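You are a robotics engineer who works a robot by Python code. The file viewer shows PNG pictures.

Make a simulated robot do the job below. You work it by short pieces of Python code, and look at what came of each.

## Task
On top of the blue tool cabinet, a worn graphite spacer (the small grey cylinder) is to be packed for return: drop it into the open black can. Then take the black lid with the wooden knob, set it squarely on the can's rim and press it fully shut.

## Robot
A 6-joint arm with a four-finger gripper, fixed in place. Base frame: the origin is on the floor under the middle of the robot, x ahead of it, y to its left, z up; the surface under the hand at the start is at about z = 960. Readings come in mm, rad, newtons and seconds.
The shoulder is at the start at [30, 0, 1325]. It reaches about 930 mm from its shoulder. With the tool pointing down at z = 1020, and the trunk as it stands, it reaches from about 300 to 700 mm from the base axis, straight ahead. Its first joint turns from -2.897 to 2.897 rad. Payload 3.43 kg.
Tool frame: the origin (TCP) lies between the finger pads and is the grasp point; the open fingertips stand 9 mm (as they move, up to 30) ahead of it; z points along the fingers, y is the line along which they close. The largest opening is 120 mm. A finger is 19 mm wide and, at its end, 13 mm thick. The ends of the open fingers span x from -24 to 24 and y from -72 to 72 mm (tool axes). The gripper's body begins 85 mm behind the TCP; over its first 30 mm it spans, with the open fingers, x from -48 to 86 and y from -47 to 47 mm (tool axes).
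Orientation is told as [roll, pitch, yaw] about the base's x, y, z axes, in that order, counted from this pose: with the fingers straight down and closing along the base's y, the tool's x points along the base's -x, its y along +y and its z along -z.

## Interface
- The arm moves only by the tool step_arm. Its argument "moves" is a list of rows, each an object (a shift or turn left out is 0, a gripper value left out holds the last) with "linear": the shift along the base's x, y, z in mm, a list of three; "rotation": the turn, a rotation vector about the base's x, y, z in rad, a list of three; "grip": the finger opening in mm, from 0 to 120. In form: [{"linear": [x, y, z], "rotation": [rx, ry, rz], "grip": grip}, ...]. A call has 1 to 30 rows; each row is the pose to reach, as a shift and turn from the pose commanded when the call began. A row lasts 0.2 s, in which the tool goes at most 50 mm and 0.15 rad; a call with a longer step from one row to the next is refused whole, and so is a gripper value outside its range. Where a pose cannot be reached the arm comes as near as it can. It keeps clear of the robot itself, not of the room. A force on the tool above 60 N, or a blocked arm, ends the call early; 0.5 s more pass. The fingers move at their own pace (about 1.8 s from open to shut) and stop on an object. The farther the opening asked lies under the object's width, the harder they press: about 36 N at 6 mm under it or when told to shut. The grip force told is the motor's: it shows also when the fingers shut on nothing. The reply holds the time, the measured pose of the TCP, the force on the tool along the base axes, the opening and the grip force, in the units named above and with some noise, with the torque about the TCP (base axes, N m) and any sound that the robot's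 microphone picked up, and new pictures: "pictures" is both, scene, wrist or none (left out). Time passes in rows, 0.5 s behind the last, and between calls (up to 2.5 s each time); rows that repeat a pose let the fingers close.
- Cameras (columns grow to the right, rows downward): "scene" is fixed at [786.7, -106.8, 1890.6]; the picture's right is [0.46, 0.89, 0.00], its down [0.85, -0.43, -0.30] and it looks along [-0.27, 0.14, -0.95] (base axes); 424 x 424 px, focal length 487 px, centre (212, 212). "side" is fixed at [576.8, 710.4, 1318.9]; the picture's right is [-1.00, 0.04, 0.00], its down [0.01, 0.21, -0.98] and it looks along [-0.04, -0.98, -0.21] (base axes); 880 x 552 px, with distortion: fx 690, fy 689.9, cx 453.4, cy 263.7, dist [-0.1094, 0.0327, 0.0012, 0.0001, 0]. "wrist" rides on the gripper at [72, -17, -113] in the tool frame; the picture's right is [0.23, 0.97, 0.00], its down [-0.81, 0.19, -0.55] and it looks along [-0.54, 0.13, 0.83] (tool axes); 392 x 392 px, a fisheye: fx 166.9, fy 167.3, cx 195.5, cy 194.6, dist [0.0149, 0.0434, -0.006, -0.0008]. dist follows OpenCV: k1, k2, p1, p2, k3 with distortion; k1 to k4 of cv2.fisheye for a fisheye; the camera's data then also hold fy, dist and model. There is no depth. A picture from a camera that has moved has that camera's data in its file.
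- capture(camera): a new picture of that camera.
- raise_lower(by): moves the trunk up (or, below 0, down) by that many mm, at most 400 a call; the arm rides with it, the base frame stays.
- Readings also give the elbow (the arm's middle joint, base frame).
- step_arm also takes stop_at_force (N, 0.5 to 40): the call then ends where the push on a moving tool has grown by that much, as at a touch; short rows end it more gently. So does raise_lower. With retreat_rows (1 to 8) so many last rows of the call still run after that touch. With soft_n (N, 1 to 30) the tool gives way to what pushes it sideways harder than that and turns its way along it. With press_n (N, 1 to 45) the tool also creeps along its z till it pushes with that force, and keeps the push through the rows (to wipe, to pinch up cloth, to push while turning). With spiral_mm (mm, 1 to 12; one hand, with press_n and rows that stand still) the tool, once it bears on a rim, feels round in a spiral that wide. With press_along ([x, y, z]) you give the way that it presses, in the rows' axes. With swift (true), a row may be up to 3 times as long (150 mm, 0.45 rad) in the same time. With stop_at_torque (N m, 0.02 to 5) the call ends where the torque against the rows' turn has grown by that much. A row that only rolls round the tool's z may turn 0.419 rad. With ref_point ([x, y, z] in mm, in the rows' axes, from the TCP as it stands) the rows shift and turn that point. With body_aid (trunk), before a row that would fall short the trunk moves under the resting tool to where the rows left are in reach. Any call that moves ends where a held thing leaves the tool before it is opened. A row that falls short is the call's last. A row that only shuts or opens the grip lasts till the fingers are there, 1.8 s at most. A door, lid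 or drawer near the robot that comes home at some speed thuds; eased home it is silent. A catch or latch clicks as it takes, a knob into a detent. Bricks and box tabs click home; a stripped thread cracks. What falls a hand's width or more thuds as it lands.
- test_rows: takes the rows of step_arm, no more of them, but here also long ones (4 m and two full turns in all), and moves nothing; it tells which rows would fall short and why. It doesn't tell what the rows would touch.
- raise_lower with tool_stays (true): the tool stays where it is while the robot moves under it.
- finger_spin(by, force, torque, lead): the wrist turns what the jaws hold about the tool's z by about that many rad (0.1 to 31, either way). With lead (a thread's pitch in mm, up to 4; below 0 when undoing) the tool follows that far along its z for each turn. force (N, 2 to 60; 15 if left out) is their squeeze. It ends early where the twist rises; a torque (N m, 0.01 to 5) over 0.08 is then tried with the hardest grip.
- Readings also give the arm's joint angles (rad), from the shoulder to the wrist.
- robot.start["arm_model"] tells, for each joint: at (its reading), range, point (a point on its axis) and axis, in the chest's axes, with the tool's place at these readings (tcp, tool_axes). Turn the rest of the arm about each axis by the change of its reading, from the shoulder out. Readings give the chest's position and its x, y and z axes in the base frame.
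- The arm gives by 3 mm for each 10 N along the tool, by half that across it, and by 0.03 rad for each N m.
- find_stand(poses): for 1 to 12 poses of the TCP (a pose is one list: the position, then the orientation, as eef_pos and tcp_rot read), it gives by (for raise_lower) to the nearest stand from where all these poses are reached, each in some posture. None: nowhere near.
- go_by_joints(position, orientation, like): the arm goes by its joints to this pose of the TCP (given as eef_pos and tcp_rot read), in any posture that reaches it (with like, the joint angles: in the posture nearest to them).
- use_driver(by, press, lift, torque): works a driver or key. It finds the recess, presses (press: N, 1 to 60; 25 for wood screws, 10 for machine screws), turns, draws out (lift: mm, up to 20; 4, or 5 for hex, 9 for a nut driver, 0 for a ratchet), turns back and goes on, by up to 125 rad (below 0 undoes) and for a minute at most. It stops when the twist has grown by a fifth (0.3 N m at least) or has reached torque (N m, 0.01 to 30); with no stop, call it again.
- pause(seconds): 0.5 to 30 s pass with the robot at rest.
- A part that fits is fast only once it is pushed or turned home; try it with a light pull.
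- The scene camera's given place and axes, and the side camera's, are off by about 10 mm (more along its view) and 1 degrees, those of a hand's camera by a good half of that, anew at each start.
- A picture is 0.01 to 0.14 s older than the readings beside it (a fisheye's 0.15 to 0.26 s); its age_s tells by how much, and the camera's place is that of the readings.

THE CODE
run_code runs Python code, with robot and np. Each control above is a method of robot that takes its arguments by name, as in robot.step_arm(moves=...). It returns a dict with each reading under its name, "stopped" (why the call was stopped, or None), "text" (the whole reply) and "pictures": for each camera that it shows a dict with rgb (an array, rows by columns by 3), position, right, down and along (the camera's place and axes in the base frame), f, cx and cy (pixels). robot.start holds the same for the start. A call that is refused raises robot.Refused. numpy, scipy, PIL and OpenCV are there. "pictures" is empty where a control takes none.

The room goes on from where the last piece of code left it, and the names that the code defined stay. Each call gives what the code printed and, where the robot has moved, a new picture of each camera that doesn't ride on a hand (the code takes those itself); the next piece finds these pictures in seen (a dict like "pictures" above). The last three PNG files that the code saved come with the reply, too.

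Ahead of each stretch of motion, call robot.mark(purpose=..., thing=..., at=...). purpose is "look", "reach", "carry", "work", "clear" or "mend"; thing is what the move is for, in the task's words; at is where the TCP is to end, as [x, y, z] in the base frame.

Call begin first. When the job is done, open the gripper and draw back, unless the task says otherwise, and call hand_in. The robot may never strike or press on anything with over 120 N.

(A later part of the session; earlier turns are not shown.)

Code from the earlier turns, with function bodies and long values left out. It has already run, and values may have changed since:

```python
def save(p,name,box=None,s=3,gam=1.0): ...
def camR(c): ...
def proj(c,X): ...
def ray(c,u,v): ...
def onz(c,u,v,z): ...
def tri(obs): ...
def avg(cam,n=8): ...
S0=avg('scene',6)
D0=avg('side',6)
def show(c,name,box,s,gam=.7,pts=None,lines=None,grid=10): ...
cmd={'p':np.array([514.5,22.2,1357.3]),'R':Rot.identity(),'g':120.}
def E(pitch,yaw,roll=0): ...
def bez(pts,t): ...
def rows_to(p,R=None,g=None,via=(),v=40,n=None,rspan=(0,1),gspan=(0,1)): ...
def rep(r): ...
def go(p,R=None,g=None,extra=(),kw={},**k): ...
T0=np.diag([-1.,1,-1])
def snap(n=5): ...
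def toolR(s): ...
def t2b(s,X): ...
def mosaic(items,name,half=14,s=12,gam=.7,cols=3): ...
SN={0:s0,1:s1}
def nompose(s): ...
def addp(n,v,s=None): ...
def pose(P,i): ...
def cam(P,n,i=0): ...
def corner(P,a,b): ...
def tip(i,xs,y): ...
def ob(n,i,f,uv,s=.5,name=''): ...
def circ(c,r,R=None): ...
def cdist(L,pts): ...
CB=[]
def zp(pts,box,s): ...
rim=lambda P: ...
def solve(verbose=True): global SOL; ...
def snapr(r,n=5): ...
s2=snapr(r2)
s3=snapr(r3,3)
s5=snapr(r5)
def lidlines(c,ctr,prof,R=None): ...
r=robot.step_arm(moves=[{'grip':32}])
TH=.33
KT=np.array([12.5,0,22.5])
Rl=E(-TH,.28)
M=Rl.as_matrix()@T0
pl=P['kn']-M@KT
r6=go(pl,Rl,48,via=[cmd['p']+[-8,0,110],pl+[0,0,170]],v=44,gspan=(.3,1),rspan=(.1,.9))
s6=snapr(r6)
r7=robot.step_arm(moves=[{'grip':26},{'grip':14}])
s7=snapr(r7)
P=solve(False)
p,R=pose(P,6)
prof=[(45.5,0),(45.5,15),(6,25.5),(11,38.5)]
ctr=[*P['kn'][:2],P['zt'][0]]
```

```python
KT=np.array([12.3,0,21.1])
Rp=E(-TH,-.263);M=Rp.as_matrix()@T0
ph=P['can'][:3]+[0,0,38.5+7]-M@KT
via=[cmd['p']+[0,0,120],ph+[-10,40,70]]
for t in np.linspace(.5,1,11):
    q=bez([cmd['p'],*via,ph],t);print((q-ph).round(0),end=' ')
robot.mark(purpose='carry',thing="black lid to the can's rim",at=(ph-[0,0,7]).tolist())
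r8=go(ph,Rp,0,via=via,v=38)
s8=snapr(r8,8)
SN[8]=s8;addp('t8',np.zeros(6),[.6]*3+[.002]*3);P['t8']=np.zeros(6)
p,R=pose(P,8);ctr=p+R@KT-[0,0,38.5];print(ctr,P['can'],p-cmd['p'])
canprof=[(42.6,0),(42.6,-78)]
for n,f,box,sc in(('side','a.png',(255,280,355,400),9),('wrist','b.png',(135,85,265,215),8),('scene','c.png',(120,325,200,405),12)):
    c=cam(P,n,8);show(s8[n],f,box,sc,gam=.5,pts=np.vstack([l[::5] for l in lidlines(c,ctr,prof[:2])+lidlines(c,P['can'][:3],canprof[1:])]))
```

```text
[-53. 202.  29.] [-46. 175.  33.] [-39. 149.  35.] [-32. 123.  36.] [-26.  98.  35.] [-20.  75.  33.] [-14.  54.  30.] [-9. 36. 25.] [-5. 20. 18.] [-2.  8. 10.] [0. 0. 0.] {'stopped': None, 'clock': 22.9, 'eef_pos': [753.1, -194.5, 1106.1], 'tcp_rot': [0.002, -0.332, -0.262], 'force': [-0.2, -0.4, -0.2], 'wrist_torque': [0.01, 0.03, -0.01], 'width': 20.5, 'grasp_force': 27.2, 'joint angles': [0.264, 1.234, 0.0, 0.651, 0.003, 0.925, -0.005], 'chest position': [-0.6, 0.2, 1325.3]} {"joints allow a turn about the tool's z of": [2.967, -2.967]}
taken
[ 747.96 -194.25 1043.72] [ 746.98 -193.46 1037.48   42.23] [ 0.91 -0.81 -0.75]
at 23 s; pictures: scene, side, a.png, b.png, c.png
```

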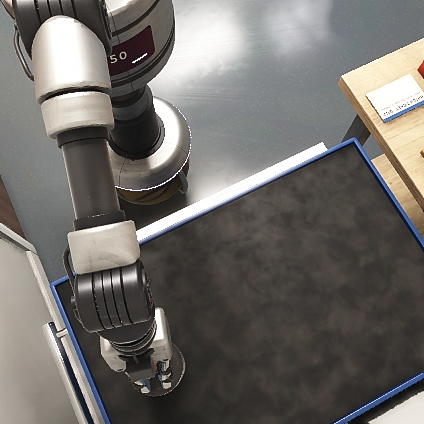

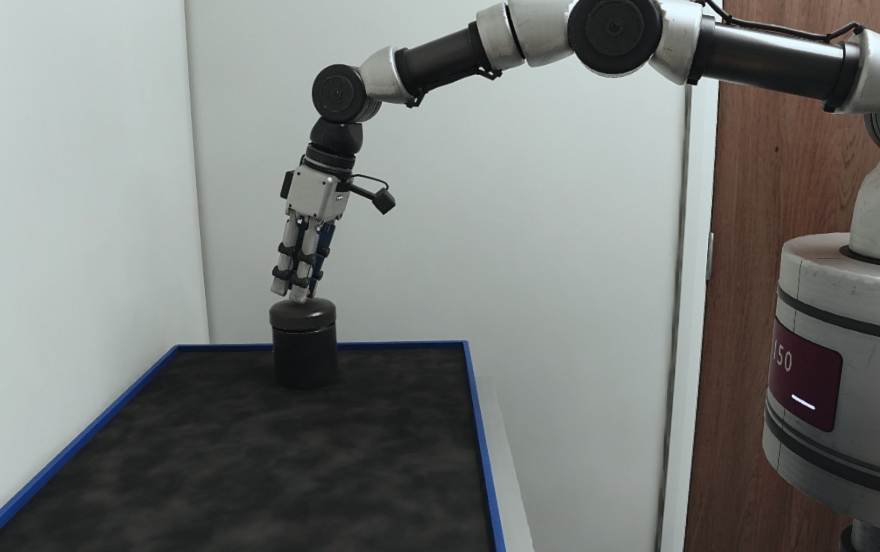

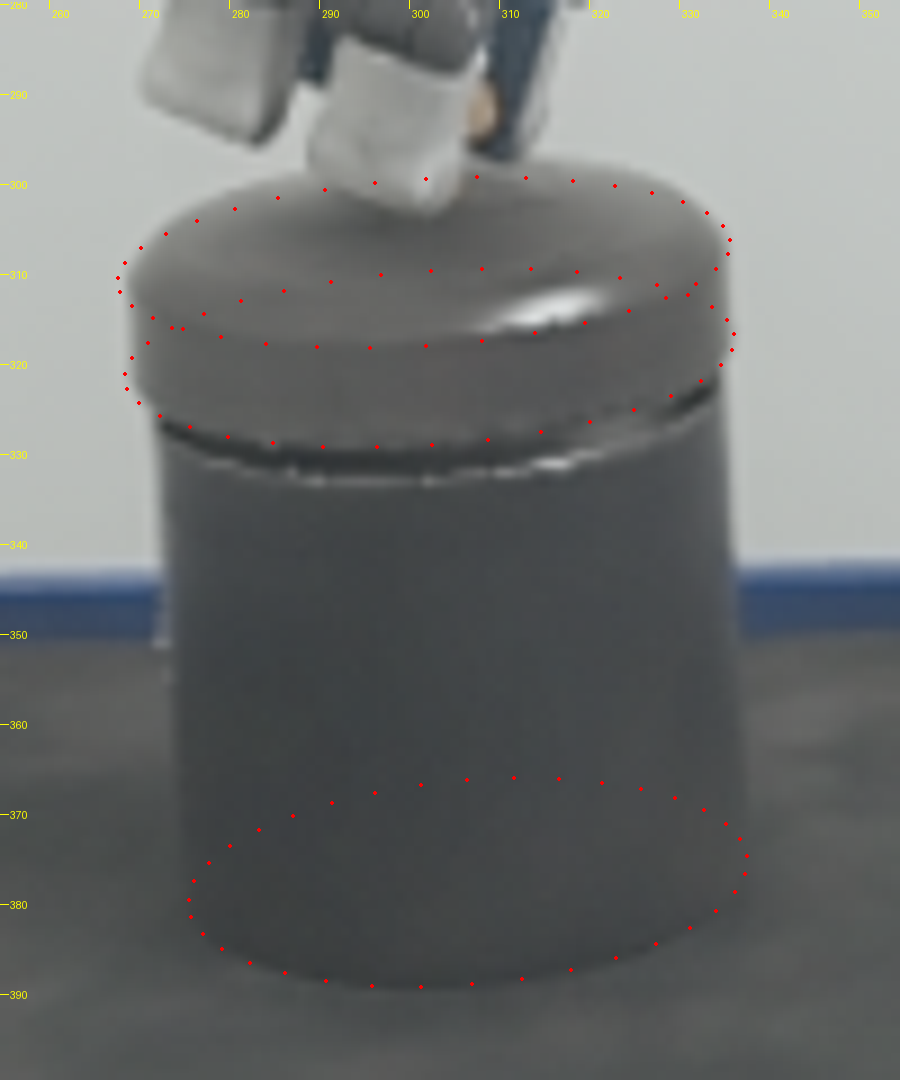

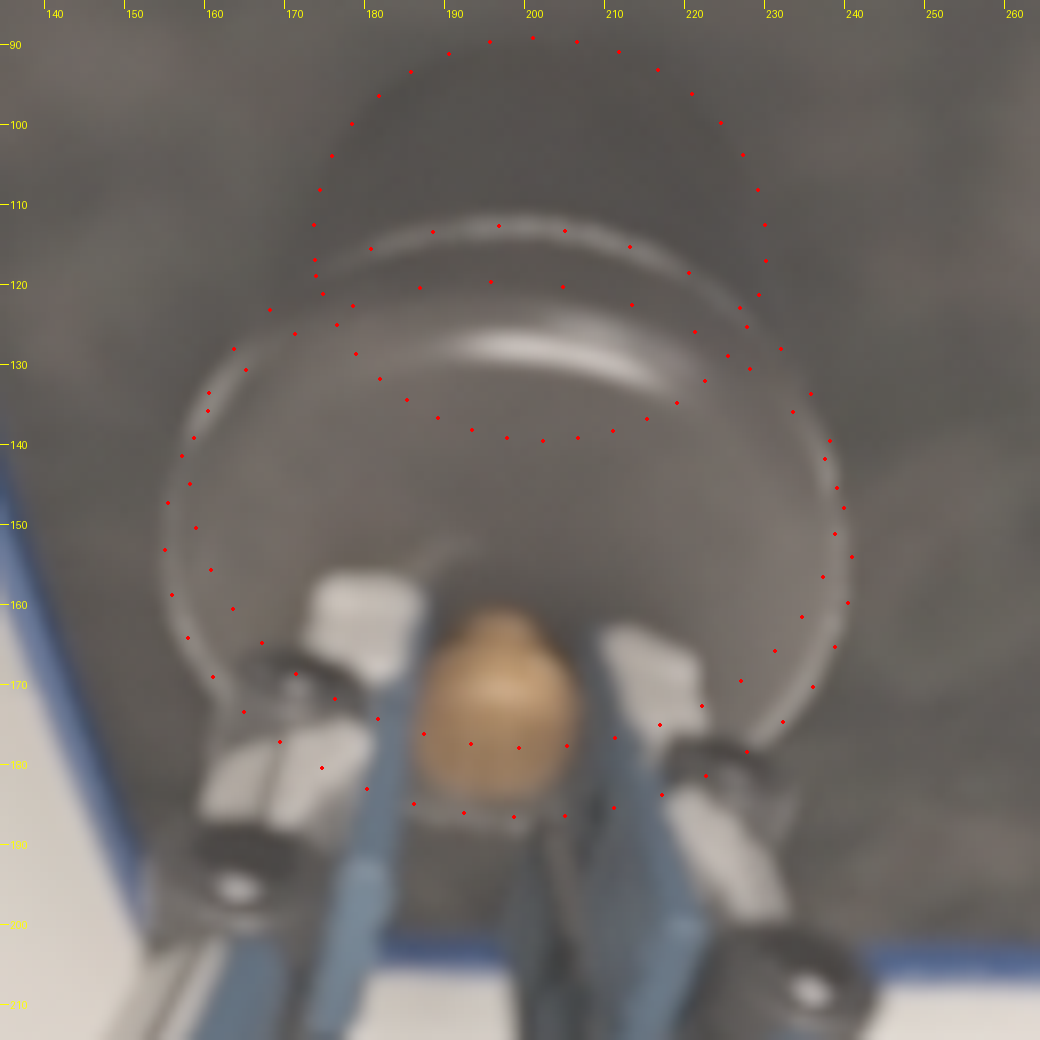

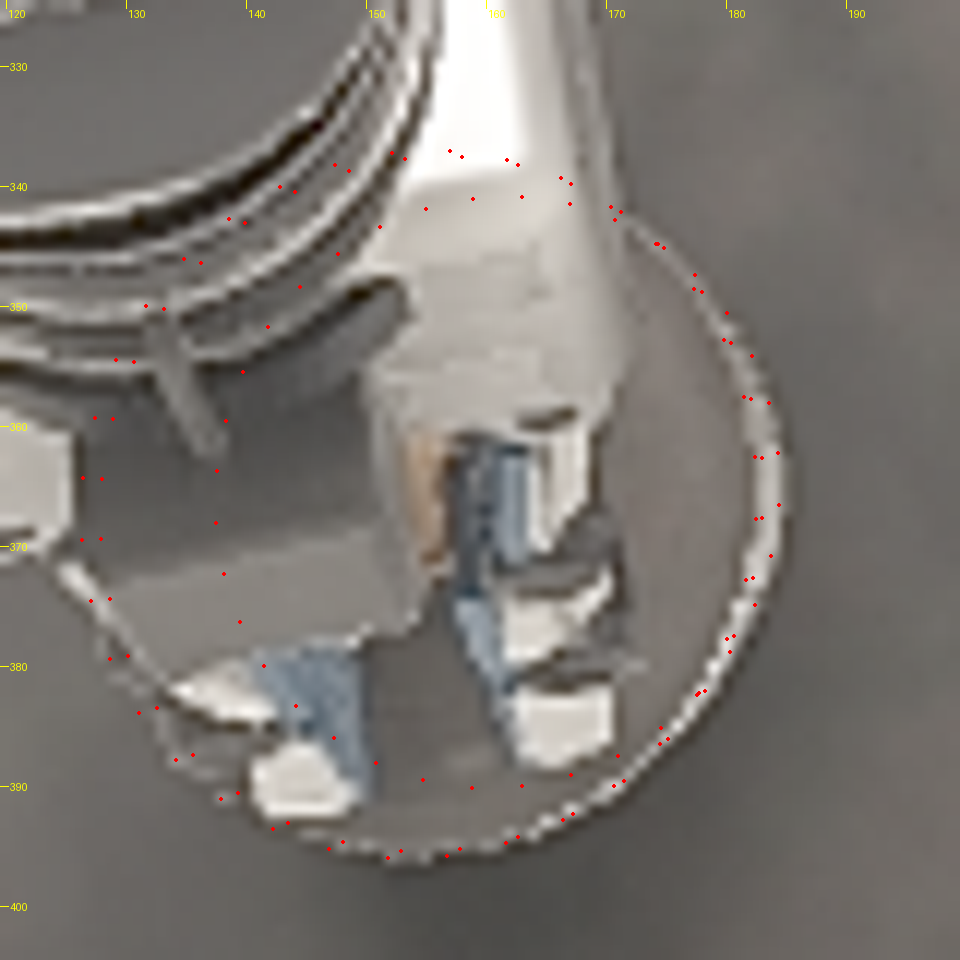

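```python
def edges(img,v):
    g=np.asarray(img['rgb'],float).mean(2)[v];o=[]
    for rng in(np.arange(260,282),np.arange(346,326,-1)):
        a=g[rng];bg=a[:4].mean();k=np.argmax(a<bg*.6);fg=a[k+2:k+4].mean();h=(bg+fg)/2;k=np.argmax(a<h)
        o.append(rng[k-1]+(rng[k]-rng[k-1])*(a[k-1]-h)/(a[k-1]-a[k]))
    return o
cs=cam(P,'side')
def axisx(img,vs,y=-193.5):
    out=[]
    for v in vs:
        l,r=edges(img,v);d=[ray(cs,u,v)[:2] for u in(l,r)];d=[x/np.linalg.norm(x) for x in d];m=d[0]+d[1];m/=np.linalg.norm(m)
        t=(y-cs['position'][1])/m[1];out.append((cs['position'][0]+t*m[0],t*np.sin(np.arccos(d[0]@m))))
    return np.mean(out,0),np.std(out,0)
print('lid',axisx(s8['side'],range(311,317)));print('can',axisx(s8['side'],range(328,341)),axisx(D0,range(328,341)))
# scene: bright rim lines
from scipy.ndimage import map_coordinates
def ridge(img,c,ctr,r,angs,w=3):
    g=np.asarray(img['rgb'],float).mean(2);o=[]
    for a in angs:
        rr=np.linspace(r-w,r+w,41);X=np.array(ctr)+np.c_[rr*np.cos(a),rr*np.sin(a),0*rr];uv=proj(c,X)
        v=map_coordinates(g,[uv[:,1],uv[:,0]],order=3);v=np.clip(v-(v.max()+np.median(v))/2,0,None);o.append((rr*v).sum()/v.sum())
    return np.array(o)
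def fitc(a,r): return np.linalg.lstsq(np.c_[np.cos(a),np.sin(a),np.ones(len(a))],r,rcond=None)[0]
a=np.radians(np.arange(-30,150,4));c=cam(P,'scene')
rr=ridge(s6['scene'],c,P['can'][:3],42.2,np.radians(np.arange(0,360,5)),2);print('can',fitc(np.radians(np.arange(0,360,5)),rr))
rr=ridge(s8['scene'],c,[*P['can'][:2],1050],45.5,a);print(rr,'lid',fitc(a,rr))
im=s8['wrist'];im2={'rgb':np.clip((im['rgb']-18)*5,0,255)}
c=cam(P,'wrist',8)
show(im2,'a.png',(135,80,265,200),8,gam=1,pts=np.vstack([l[::4] for l in lidlines(c,P['can'][:3],[(42.6,-78),(42.6,-40)])]))
```

```text
lid (array([747.38,  44.18]), array([0.08, 0.09]))
can (array([746.8 ,  42.57]), array([0.06, 0.05])) (array([746.82,  42.57]), array([0.1 , 0.11]))
can [-0.17 -0.11 42.02]
[46.52 46.54 45.48 45.35 46.51 45.63 46.16 46.02 46.09 46.21 46.25 45.96
 45.88 46.09 45.89 46.13 45.77 45.56 45.68 46.12 46.25 46.72 46.84 46.48
 46.56 46.59 45.74 45.83 45.56 45.18 45.1  44.45 44.52 44.41 44.24 44.01
 44.11 43.03 44.74 42.7  43.15 42.95 45.97 44.83 44.19] lid [ 1.54  0.44 44.67]
at 23 s; pictures: a.png
```

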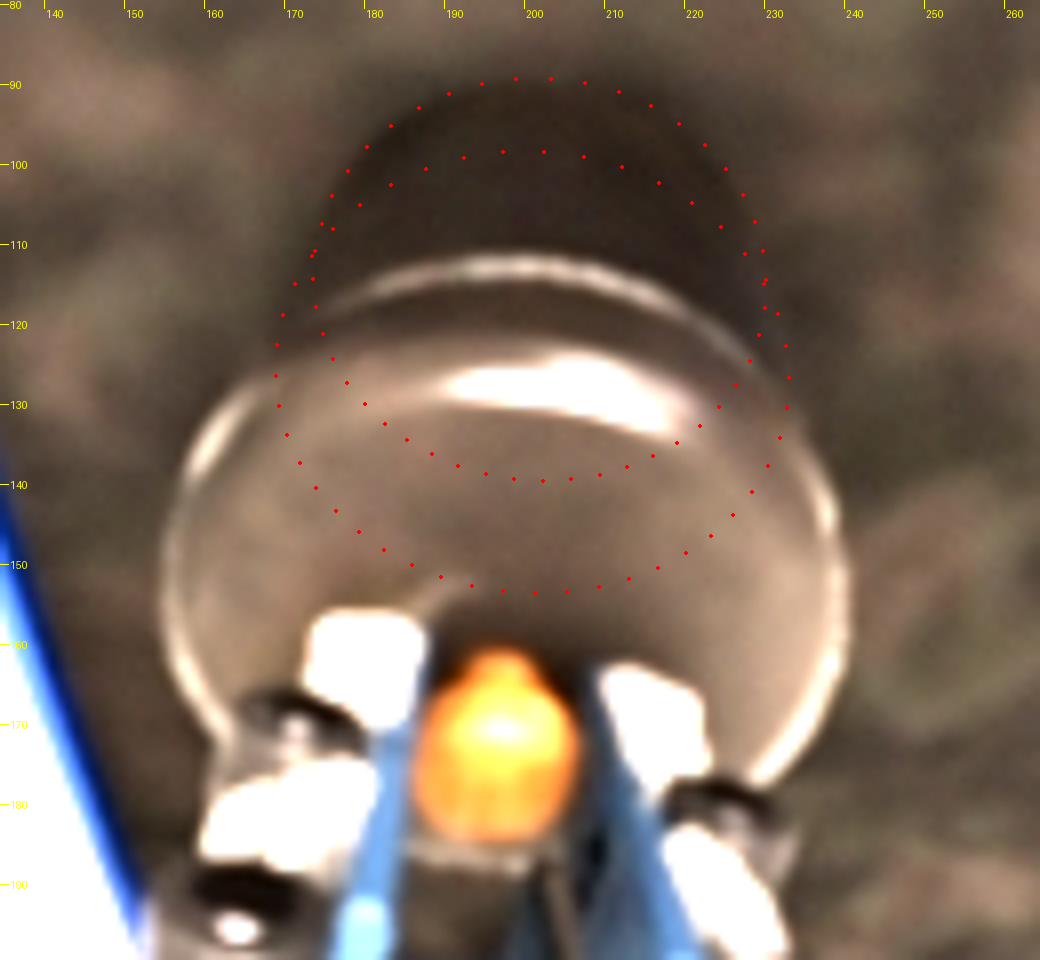

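```python
robot.mark(purpose='carry',thing="black lid onto the can's rim",at=(ph+[-.7,.5,-20]).tolist())
rows=[{'linear':[-.7,.5,-z]} for z in(3,5.5,8,10.5,13,15.5,18,20.5,23,25.5,28)]
r9=robot.step_arm(moves=rows,stop_at_force=5);rep(r9)
s9=snapr(r9,6)
print('lid',axisx(s9['side'],range(320,323)),'can',axisx(s9['side'],range(337,342)))
for n,f,box,sc in(('side','a.png',(255,280,355,400),9),('wrist','b.png',(135,85,265,215),7),('scene','c.png',(120,325,200,405),9)):
    show(s9[n],f,box,sc,gam=.5)
```

```text
{'stopped': "stopped in row 10: the force on the tool changed by as much as was asked; the commanded pose now lies on the row's line, as far along as the tool got", 'clock': 25.4, 'eef_pos': [750.4, -195.3, 1088.9], 'tcp_rot': [0.002, -0.332, -0.262], 'force': [0.0, 0.5, -0.1], 'wrist_torque': [0.0, 0.0, -0.02], 'width': 20.5, 'grasp_force': 27.8, 'joint angles': [0.264, 1.251, 0.0, 0.672, 0.002, 0.887, -0.005], 'chest position': [-0.6, 0.2, 1325.2]} {"joints allow a turn about the tool's z of": [2.967, -2.967], 'stopped in row 10': "the force on the tool changed by as much as was asked; the commanded pose now lies on the row's line, as far along as the tool got"}
taken
lid (array([744.88,  43.19]), array([0.38, 0.38])) can (array([746.24,  42.94]), array([0.14, 0.18]))
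at 25 s; pictures: scene, side, a.png, b.png, c.png
```

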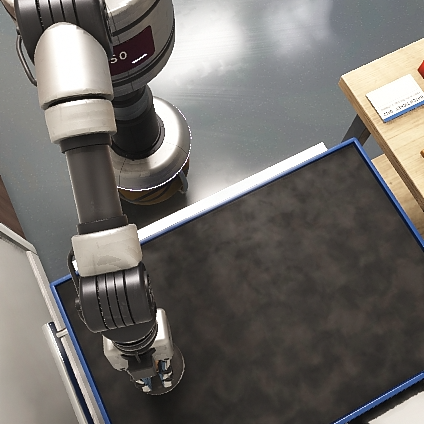

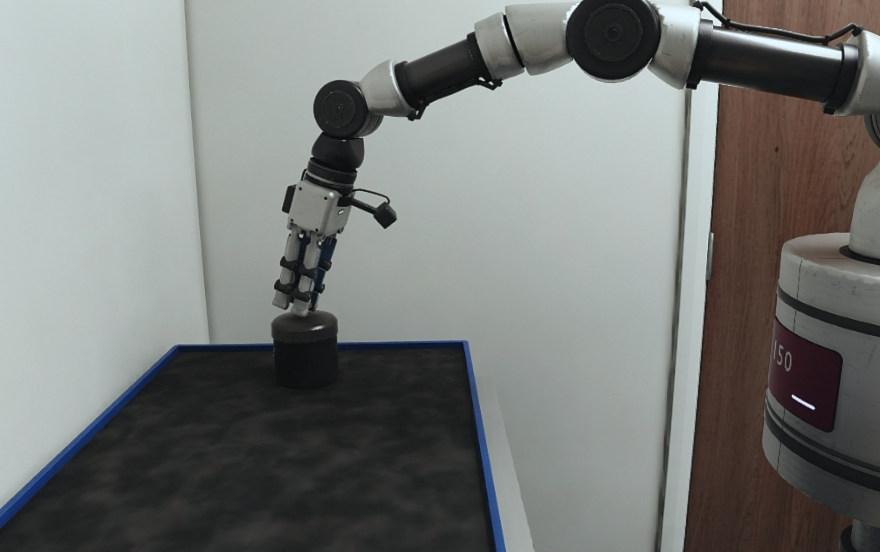

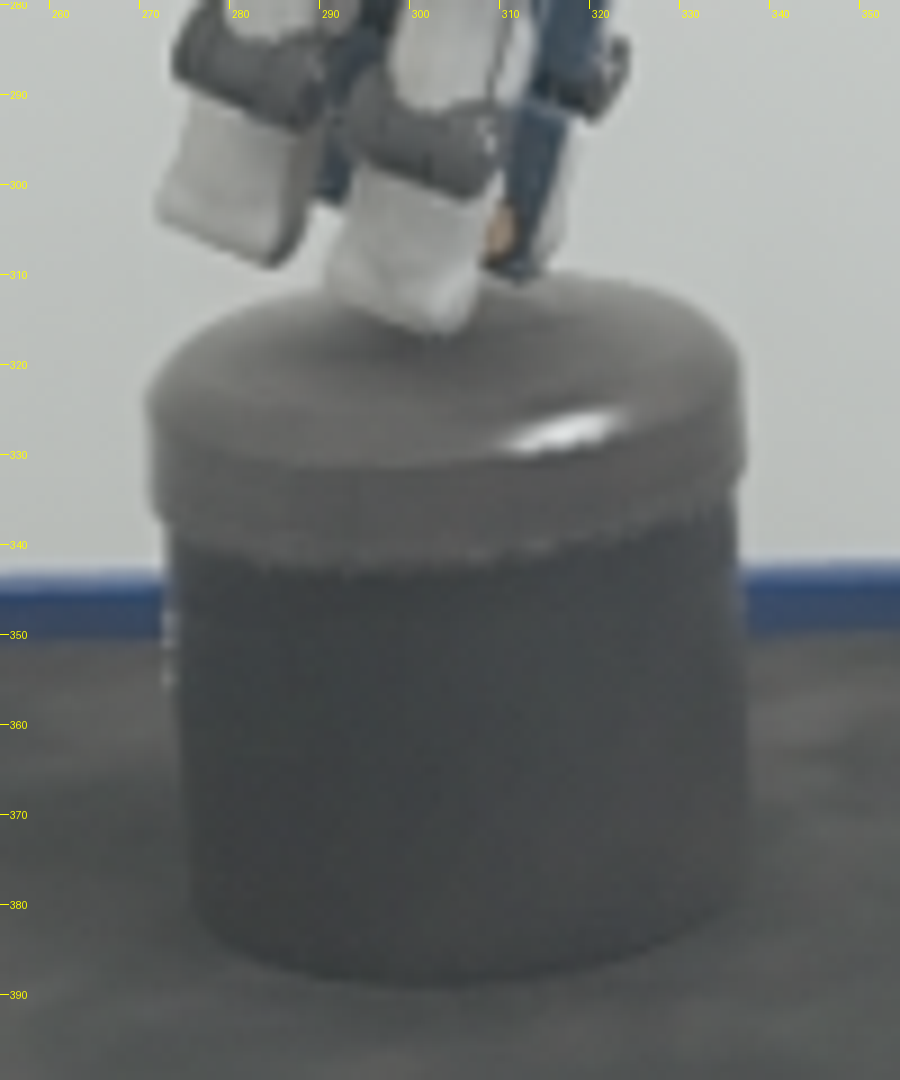

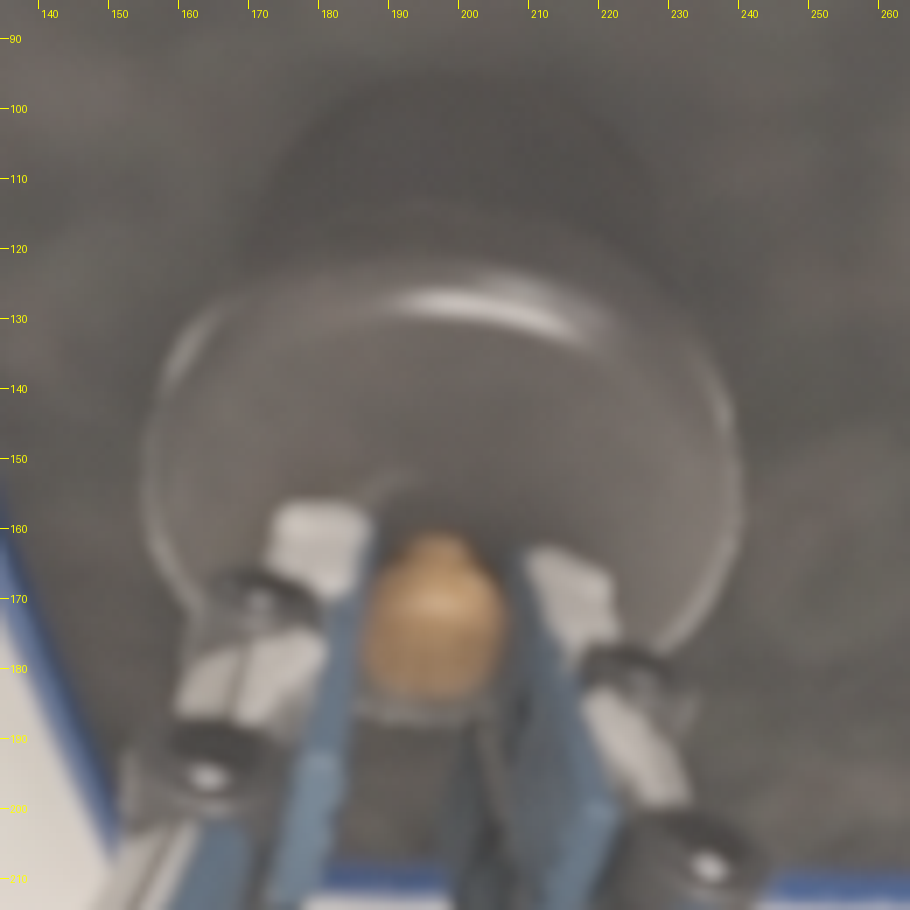

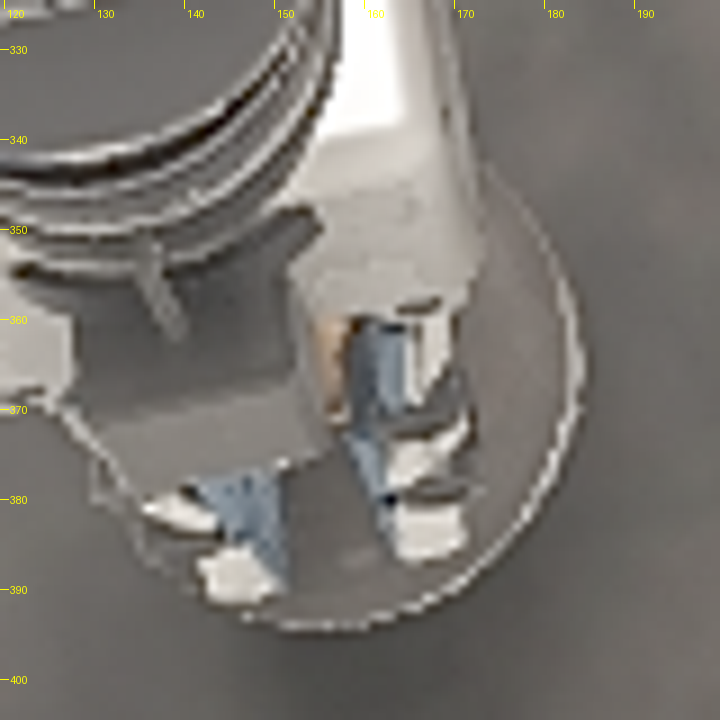

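```python
robot.mark(purpose='work',thing='black lid (press it fully shut)',at=[751,-195,1085])
u=np.array([np.cos(-.263),np.sin(-.263),0])
rows=[{'linear':(u*.16*z+[0,0,-z]).tolist()} for z in(2,4,6,8,10,11,11,11)]
r10=robot.step_arm(moves=rows);rep(r10)
s10=snapr(r10,6)
print(s9['wrist']['position'],s10['wrist']['position'])
for n,f,box,sc in(('side','a.png',(255,280,355,400),9),('wrist','b.png',(135,85,265,215),7)):
    show(s10[n],f,box,sc,gam=.5)
```

```text
{'stopped': None, 'clock': 27.1, 'eef_pos': [752.5, -195.1, 1088.7], 'tcp_rot': [0.002, -0.335, -0.26], 'force': [-4.2, 2.1, 15.3], 'wrist_torque': [0.07, 0.23, -0.04], 'width': 20.5, 'grasp_force': 27.2, 'joint angles': [0.265, 1.269, 0.0, 0.642, 0.003, 0.897, -0.005], 'chest position': [-1.2, -0.7, 1325.7]} {'mean force': [-3.7, 1.56, 15.77], "joints allow a turn about the tool's z of": [2.967, -2.967], 'heard': 'snap'}
taken
[ 645.2 -184.1 1171.2] [ 647.2 -184.  1169.8]
at 27 s; pictures: scene, side, a.png, b.png
```

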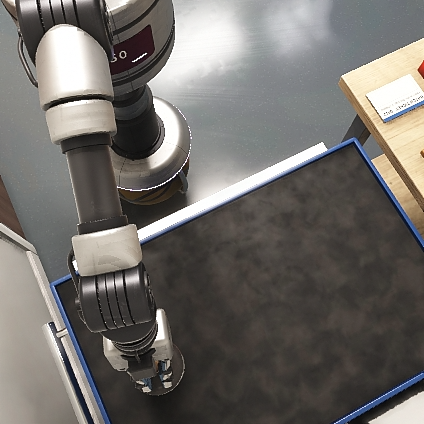

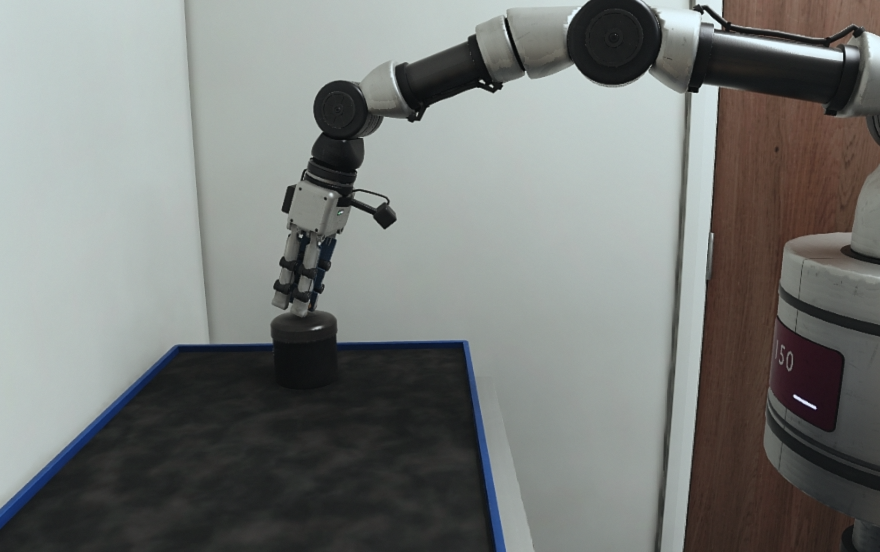

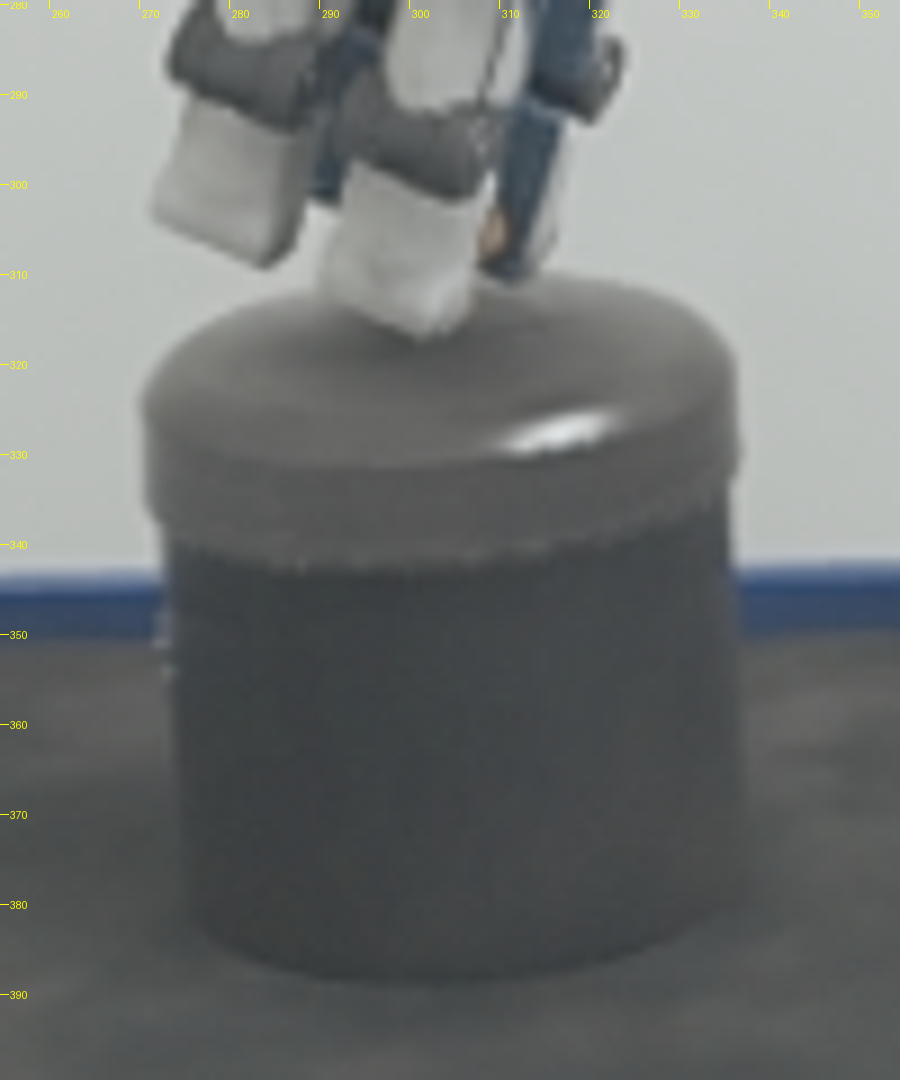

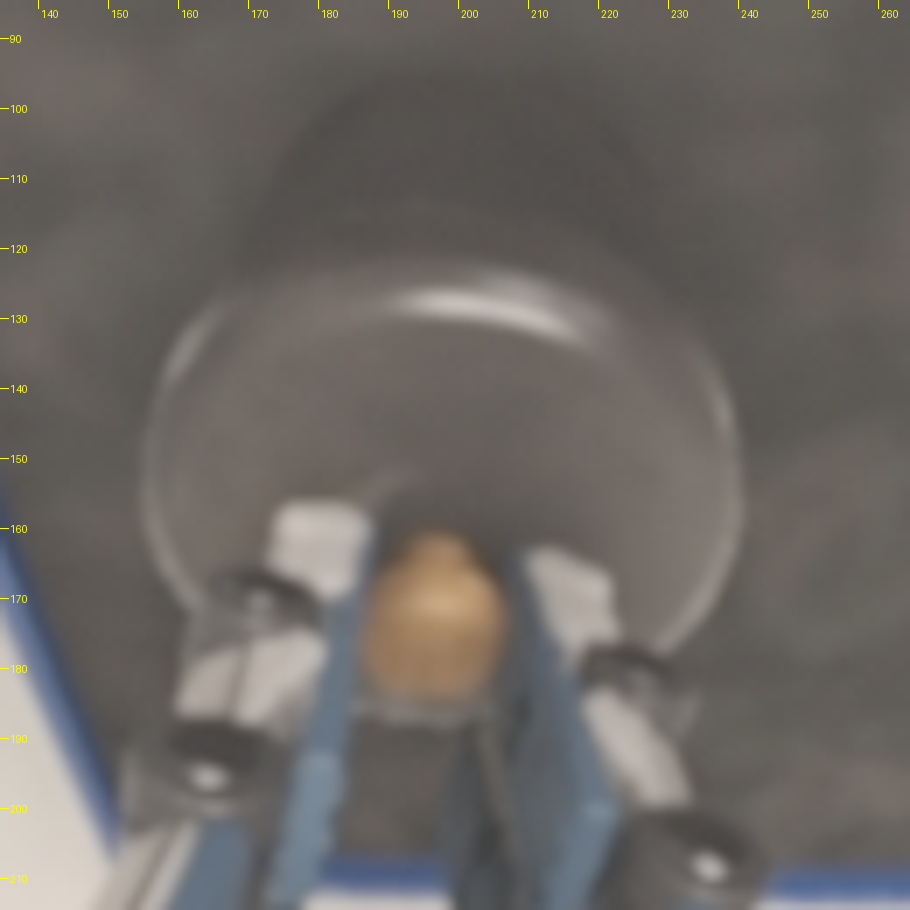

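```python
robot.mark(purpose='work',thing='black lid (light pull to check that it holds)',at=[751,-195,1094])
rows=[{'linear':(-u*.16*min(z,11)+[0,0,z]).tolist()} for z in(4,8,12,15,16.5,16.5)]
r11=robot.step_arm(moves=rows);rep(r11)
s11=snapr(r11,6)
show(s11['side'],'a.png',(255,280,355,400),9,gam=.5,pts=lidlines(cs,P['can'][:3],canprof[1:])[0][::5])
```

```text
{'stopped': None, 'clock': 28.5, 'eef_pos': [751.7, -194.8, 1094.1], 'tcp_rot': [0.002, -0.332, -0.262], 'force': [0.0, 0.7, -0.4], 'wrist_torque': [0.04, -0.01, 0.0], 'width': 20.5, 'grasp_force': 27.7, 'joint angles': [0.265, 1.244, 0.0, 0.67, 0.003, 0.895, -0.005], 'chest position': [0.8, -0.0, 1324.8]} {"joints allow a turn about the tool's z of": [2.967, -2.967], 'heard': 'pop'}
taken
at 29 s; pictures: scene, side, a.png
```

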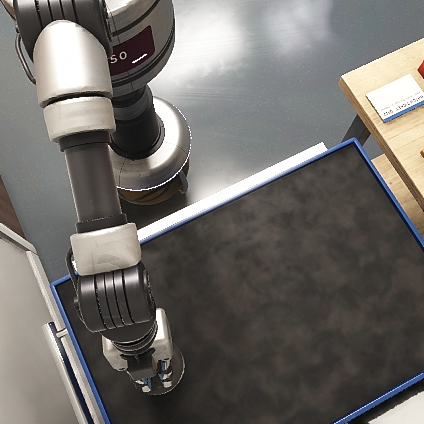

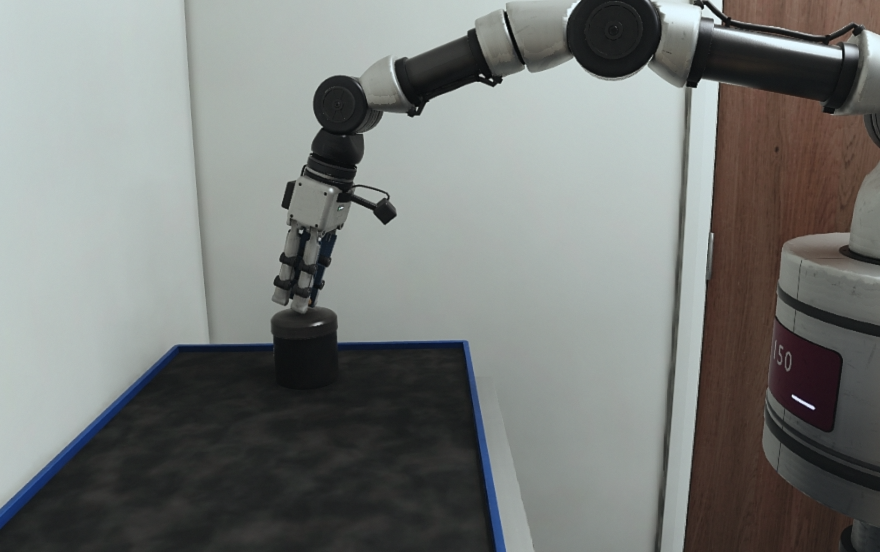

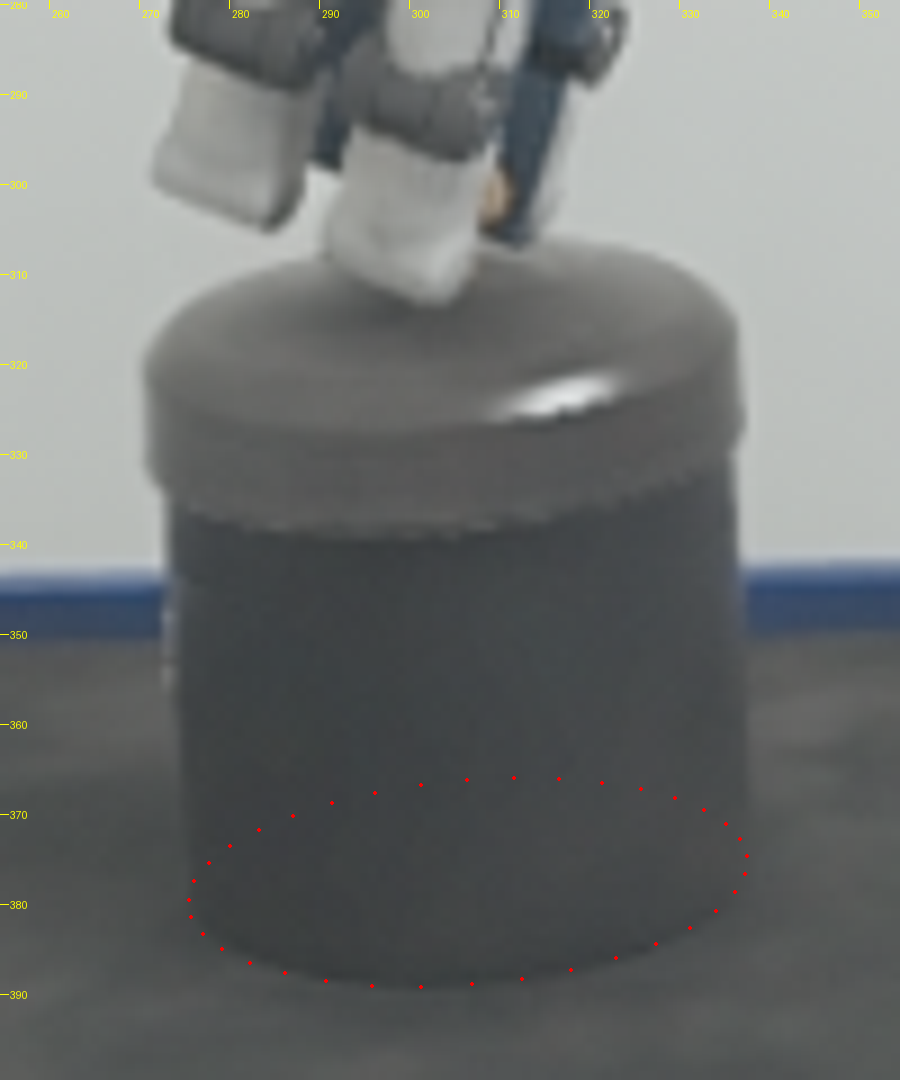

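```python
robot.mark(purpose='mend',thing='black lid (lift it clear of the can)',at=[751.5,-195,1114])
r12=robot.step_arm(moves=[{'linear':[0,0,z]} for z in(4,10,16,20)]);rep(r12)
s12=snapr(r12,8)
print('lid',axisx(s12['side'],range(305,311)),'can',axisx(s12['side'],range(328,341)))
for s in(s8,s9,s10,s11,s12):print(nompose(s)[0])
show(s12['side'],'a.png',(255,275,355,395),9,gam=.5,pts=np.vstack([l[::5] for l in lidlines(cs,P['can'][:3],canprof)]))
show(s12['wrist'],'b.png',(135,85,265,215),7,gam=.5)
```

```text
{'stopped': None, 'clock': 29.7, 'eef_pos': [752.5, -195.0, 1115.9], 'tcp_rot': [0.002, -0.332, -0.262], 'force': [1.0, -0.1, -1.0], 'wrist_torque': [-0.01, 0.01, -0.02], 'width': 20.5, 'grasp_force': 27.6, 'joint angles': [0.265, 1.222, 0.0, 0.653, 0.003, 0.935, -0.005], 'chest position': [0.8, -0.0, 1324.9]} {"joints allow a turn about the tool's z of": [2.967, -2.967]}
taken
lid (array([746.86,  44.14]), array([0.08, 0.07])) can (array([746.  ,  42.67]), array([0.08, 0.09]))
[ 752.52 -195.51 1106.18]
[ 750.65 -194.99 1088.34]
[ 752.88 -194.81 1087.77]
[ 751.2  -195.   1093.25]
[ 751.83 -194.75 1115.03]
at 30 s; pictures: scene, side, a.png, b.png
```

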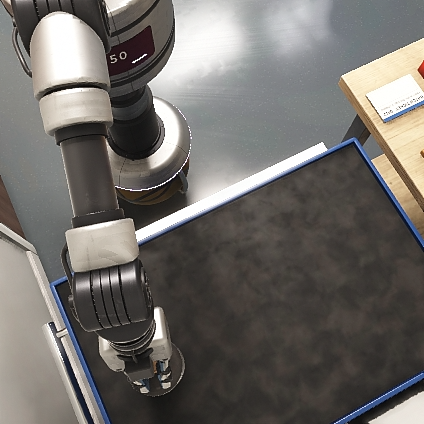

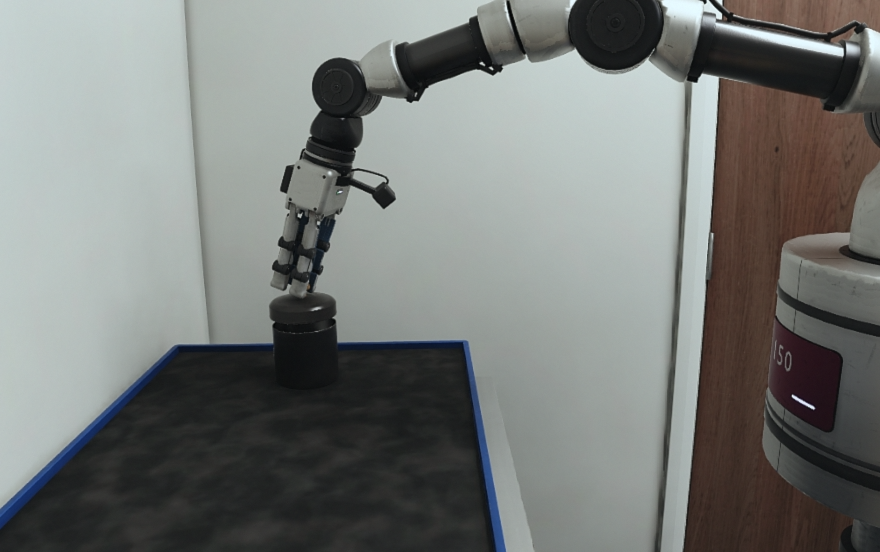

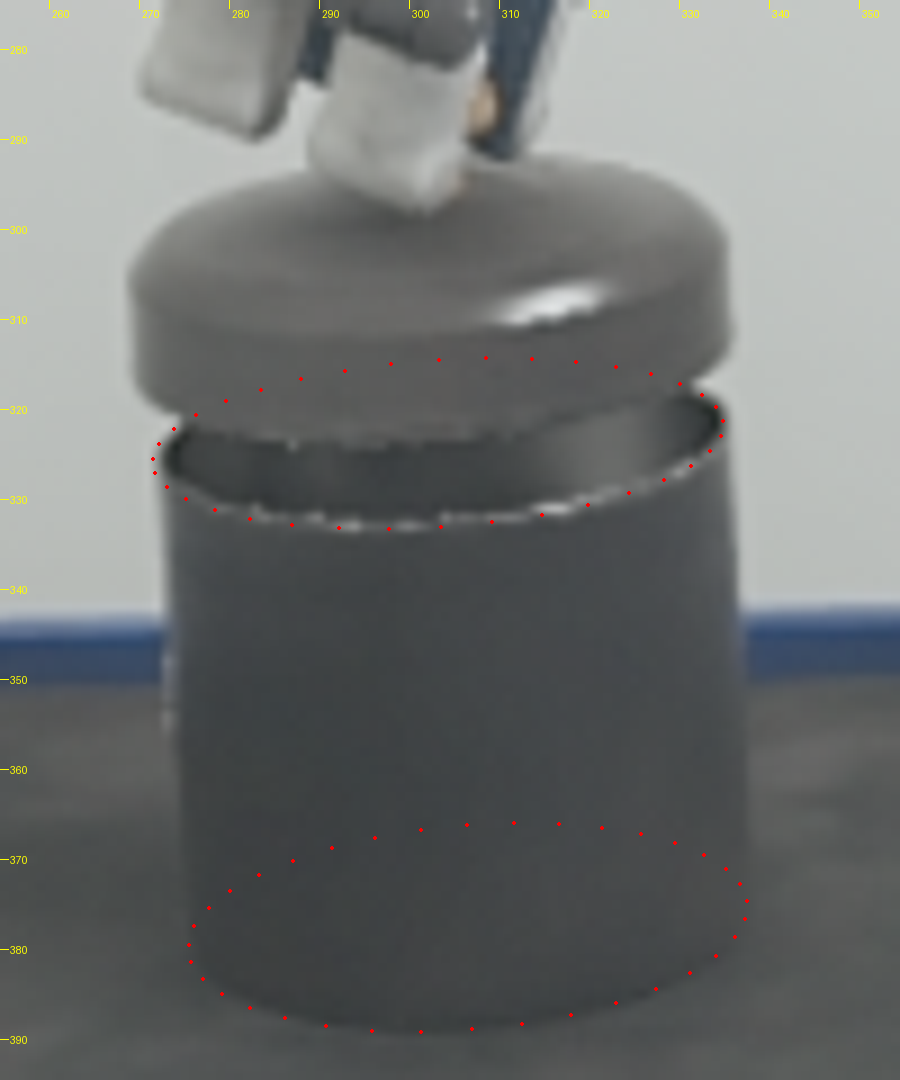

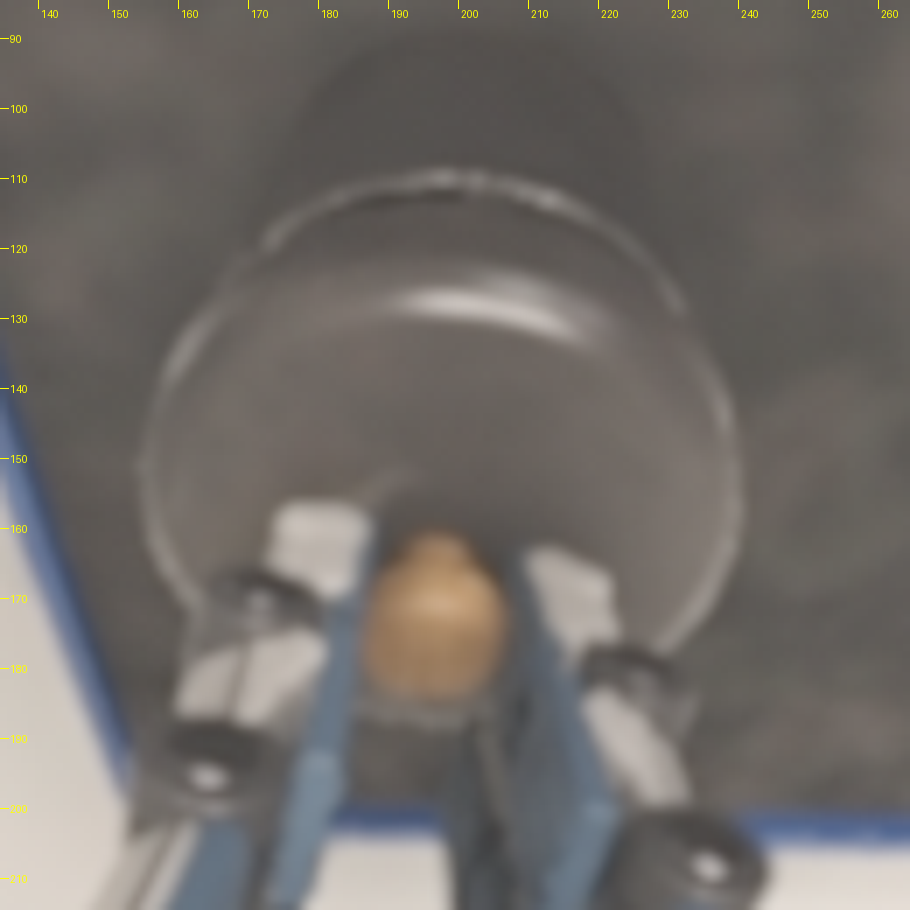

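```python
robot.mark(purpose='work',thing='black lid (press it fully shut)',at=[751,-195,1087])
zs=(3,8,13,17,21,25,29,33,37,41,45,48,48,48,48)
rows=[{'linear':(-u*.035*max(0,z-27)+[0,0,-z]).tolist()} for z in zs]
r13=robot.step_arm(moves=rows,stop_at_force=40);rep(r13)
s13=snapr(r13,6)
show(s13['side'],'a.png',(255,280,355,400),9,gam=.5,pts=lidlines(cs,P['can'][:3],canprof[1:])[0][::5])
show(s13['wrist'],'b.png',(135,85,265,215),7,gam=.5)
```

```text
{'stopped': None, 'clock': 32.9, 'eef_pos': [750.9, -193.9, 1087.9], 'tcp_rot': [0.003, -0.347, -0.259], 'force': [-4.1, 1.3, 30.2], 'wrist_torque': [0.02, 0.27, -0.01], 'width': 20.5, 'grasp_force': 27.7, 'joint angles': [0.264, 1.258, 0.0, 0.67, 0.002, 0.869, -0.005], 'chest position': [-3.5, 1.4, 1324.8]} {'mean force': [-4.69, 1.31, 30.5], "joints allow a turn about the tool's z of": [2.967, -2.967], 'heard': 'snap'}
taken
at 33 s; pictures: scene, side, a.png, b.png
```

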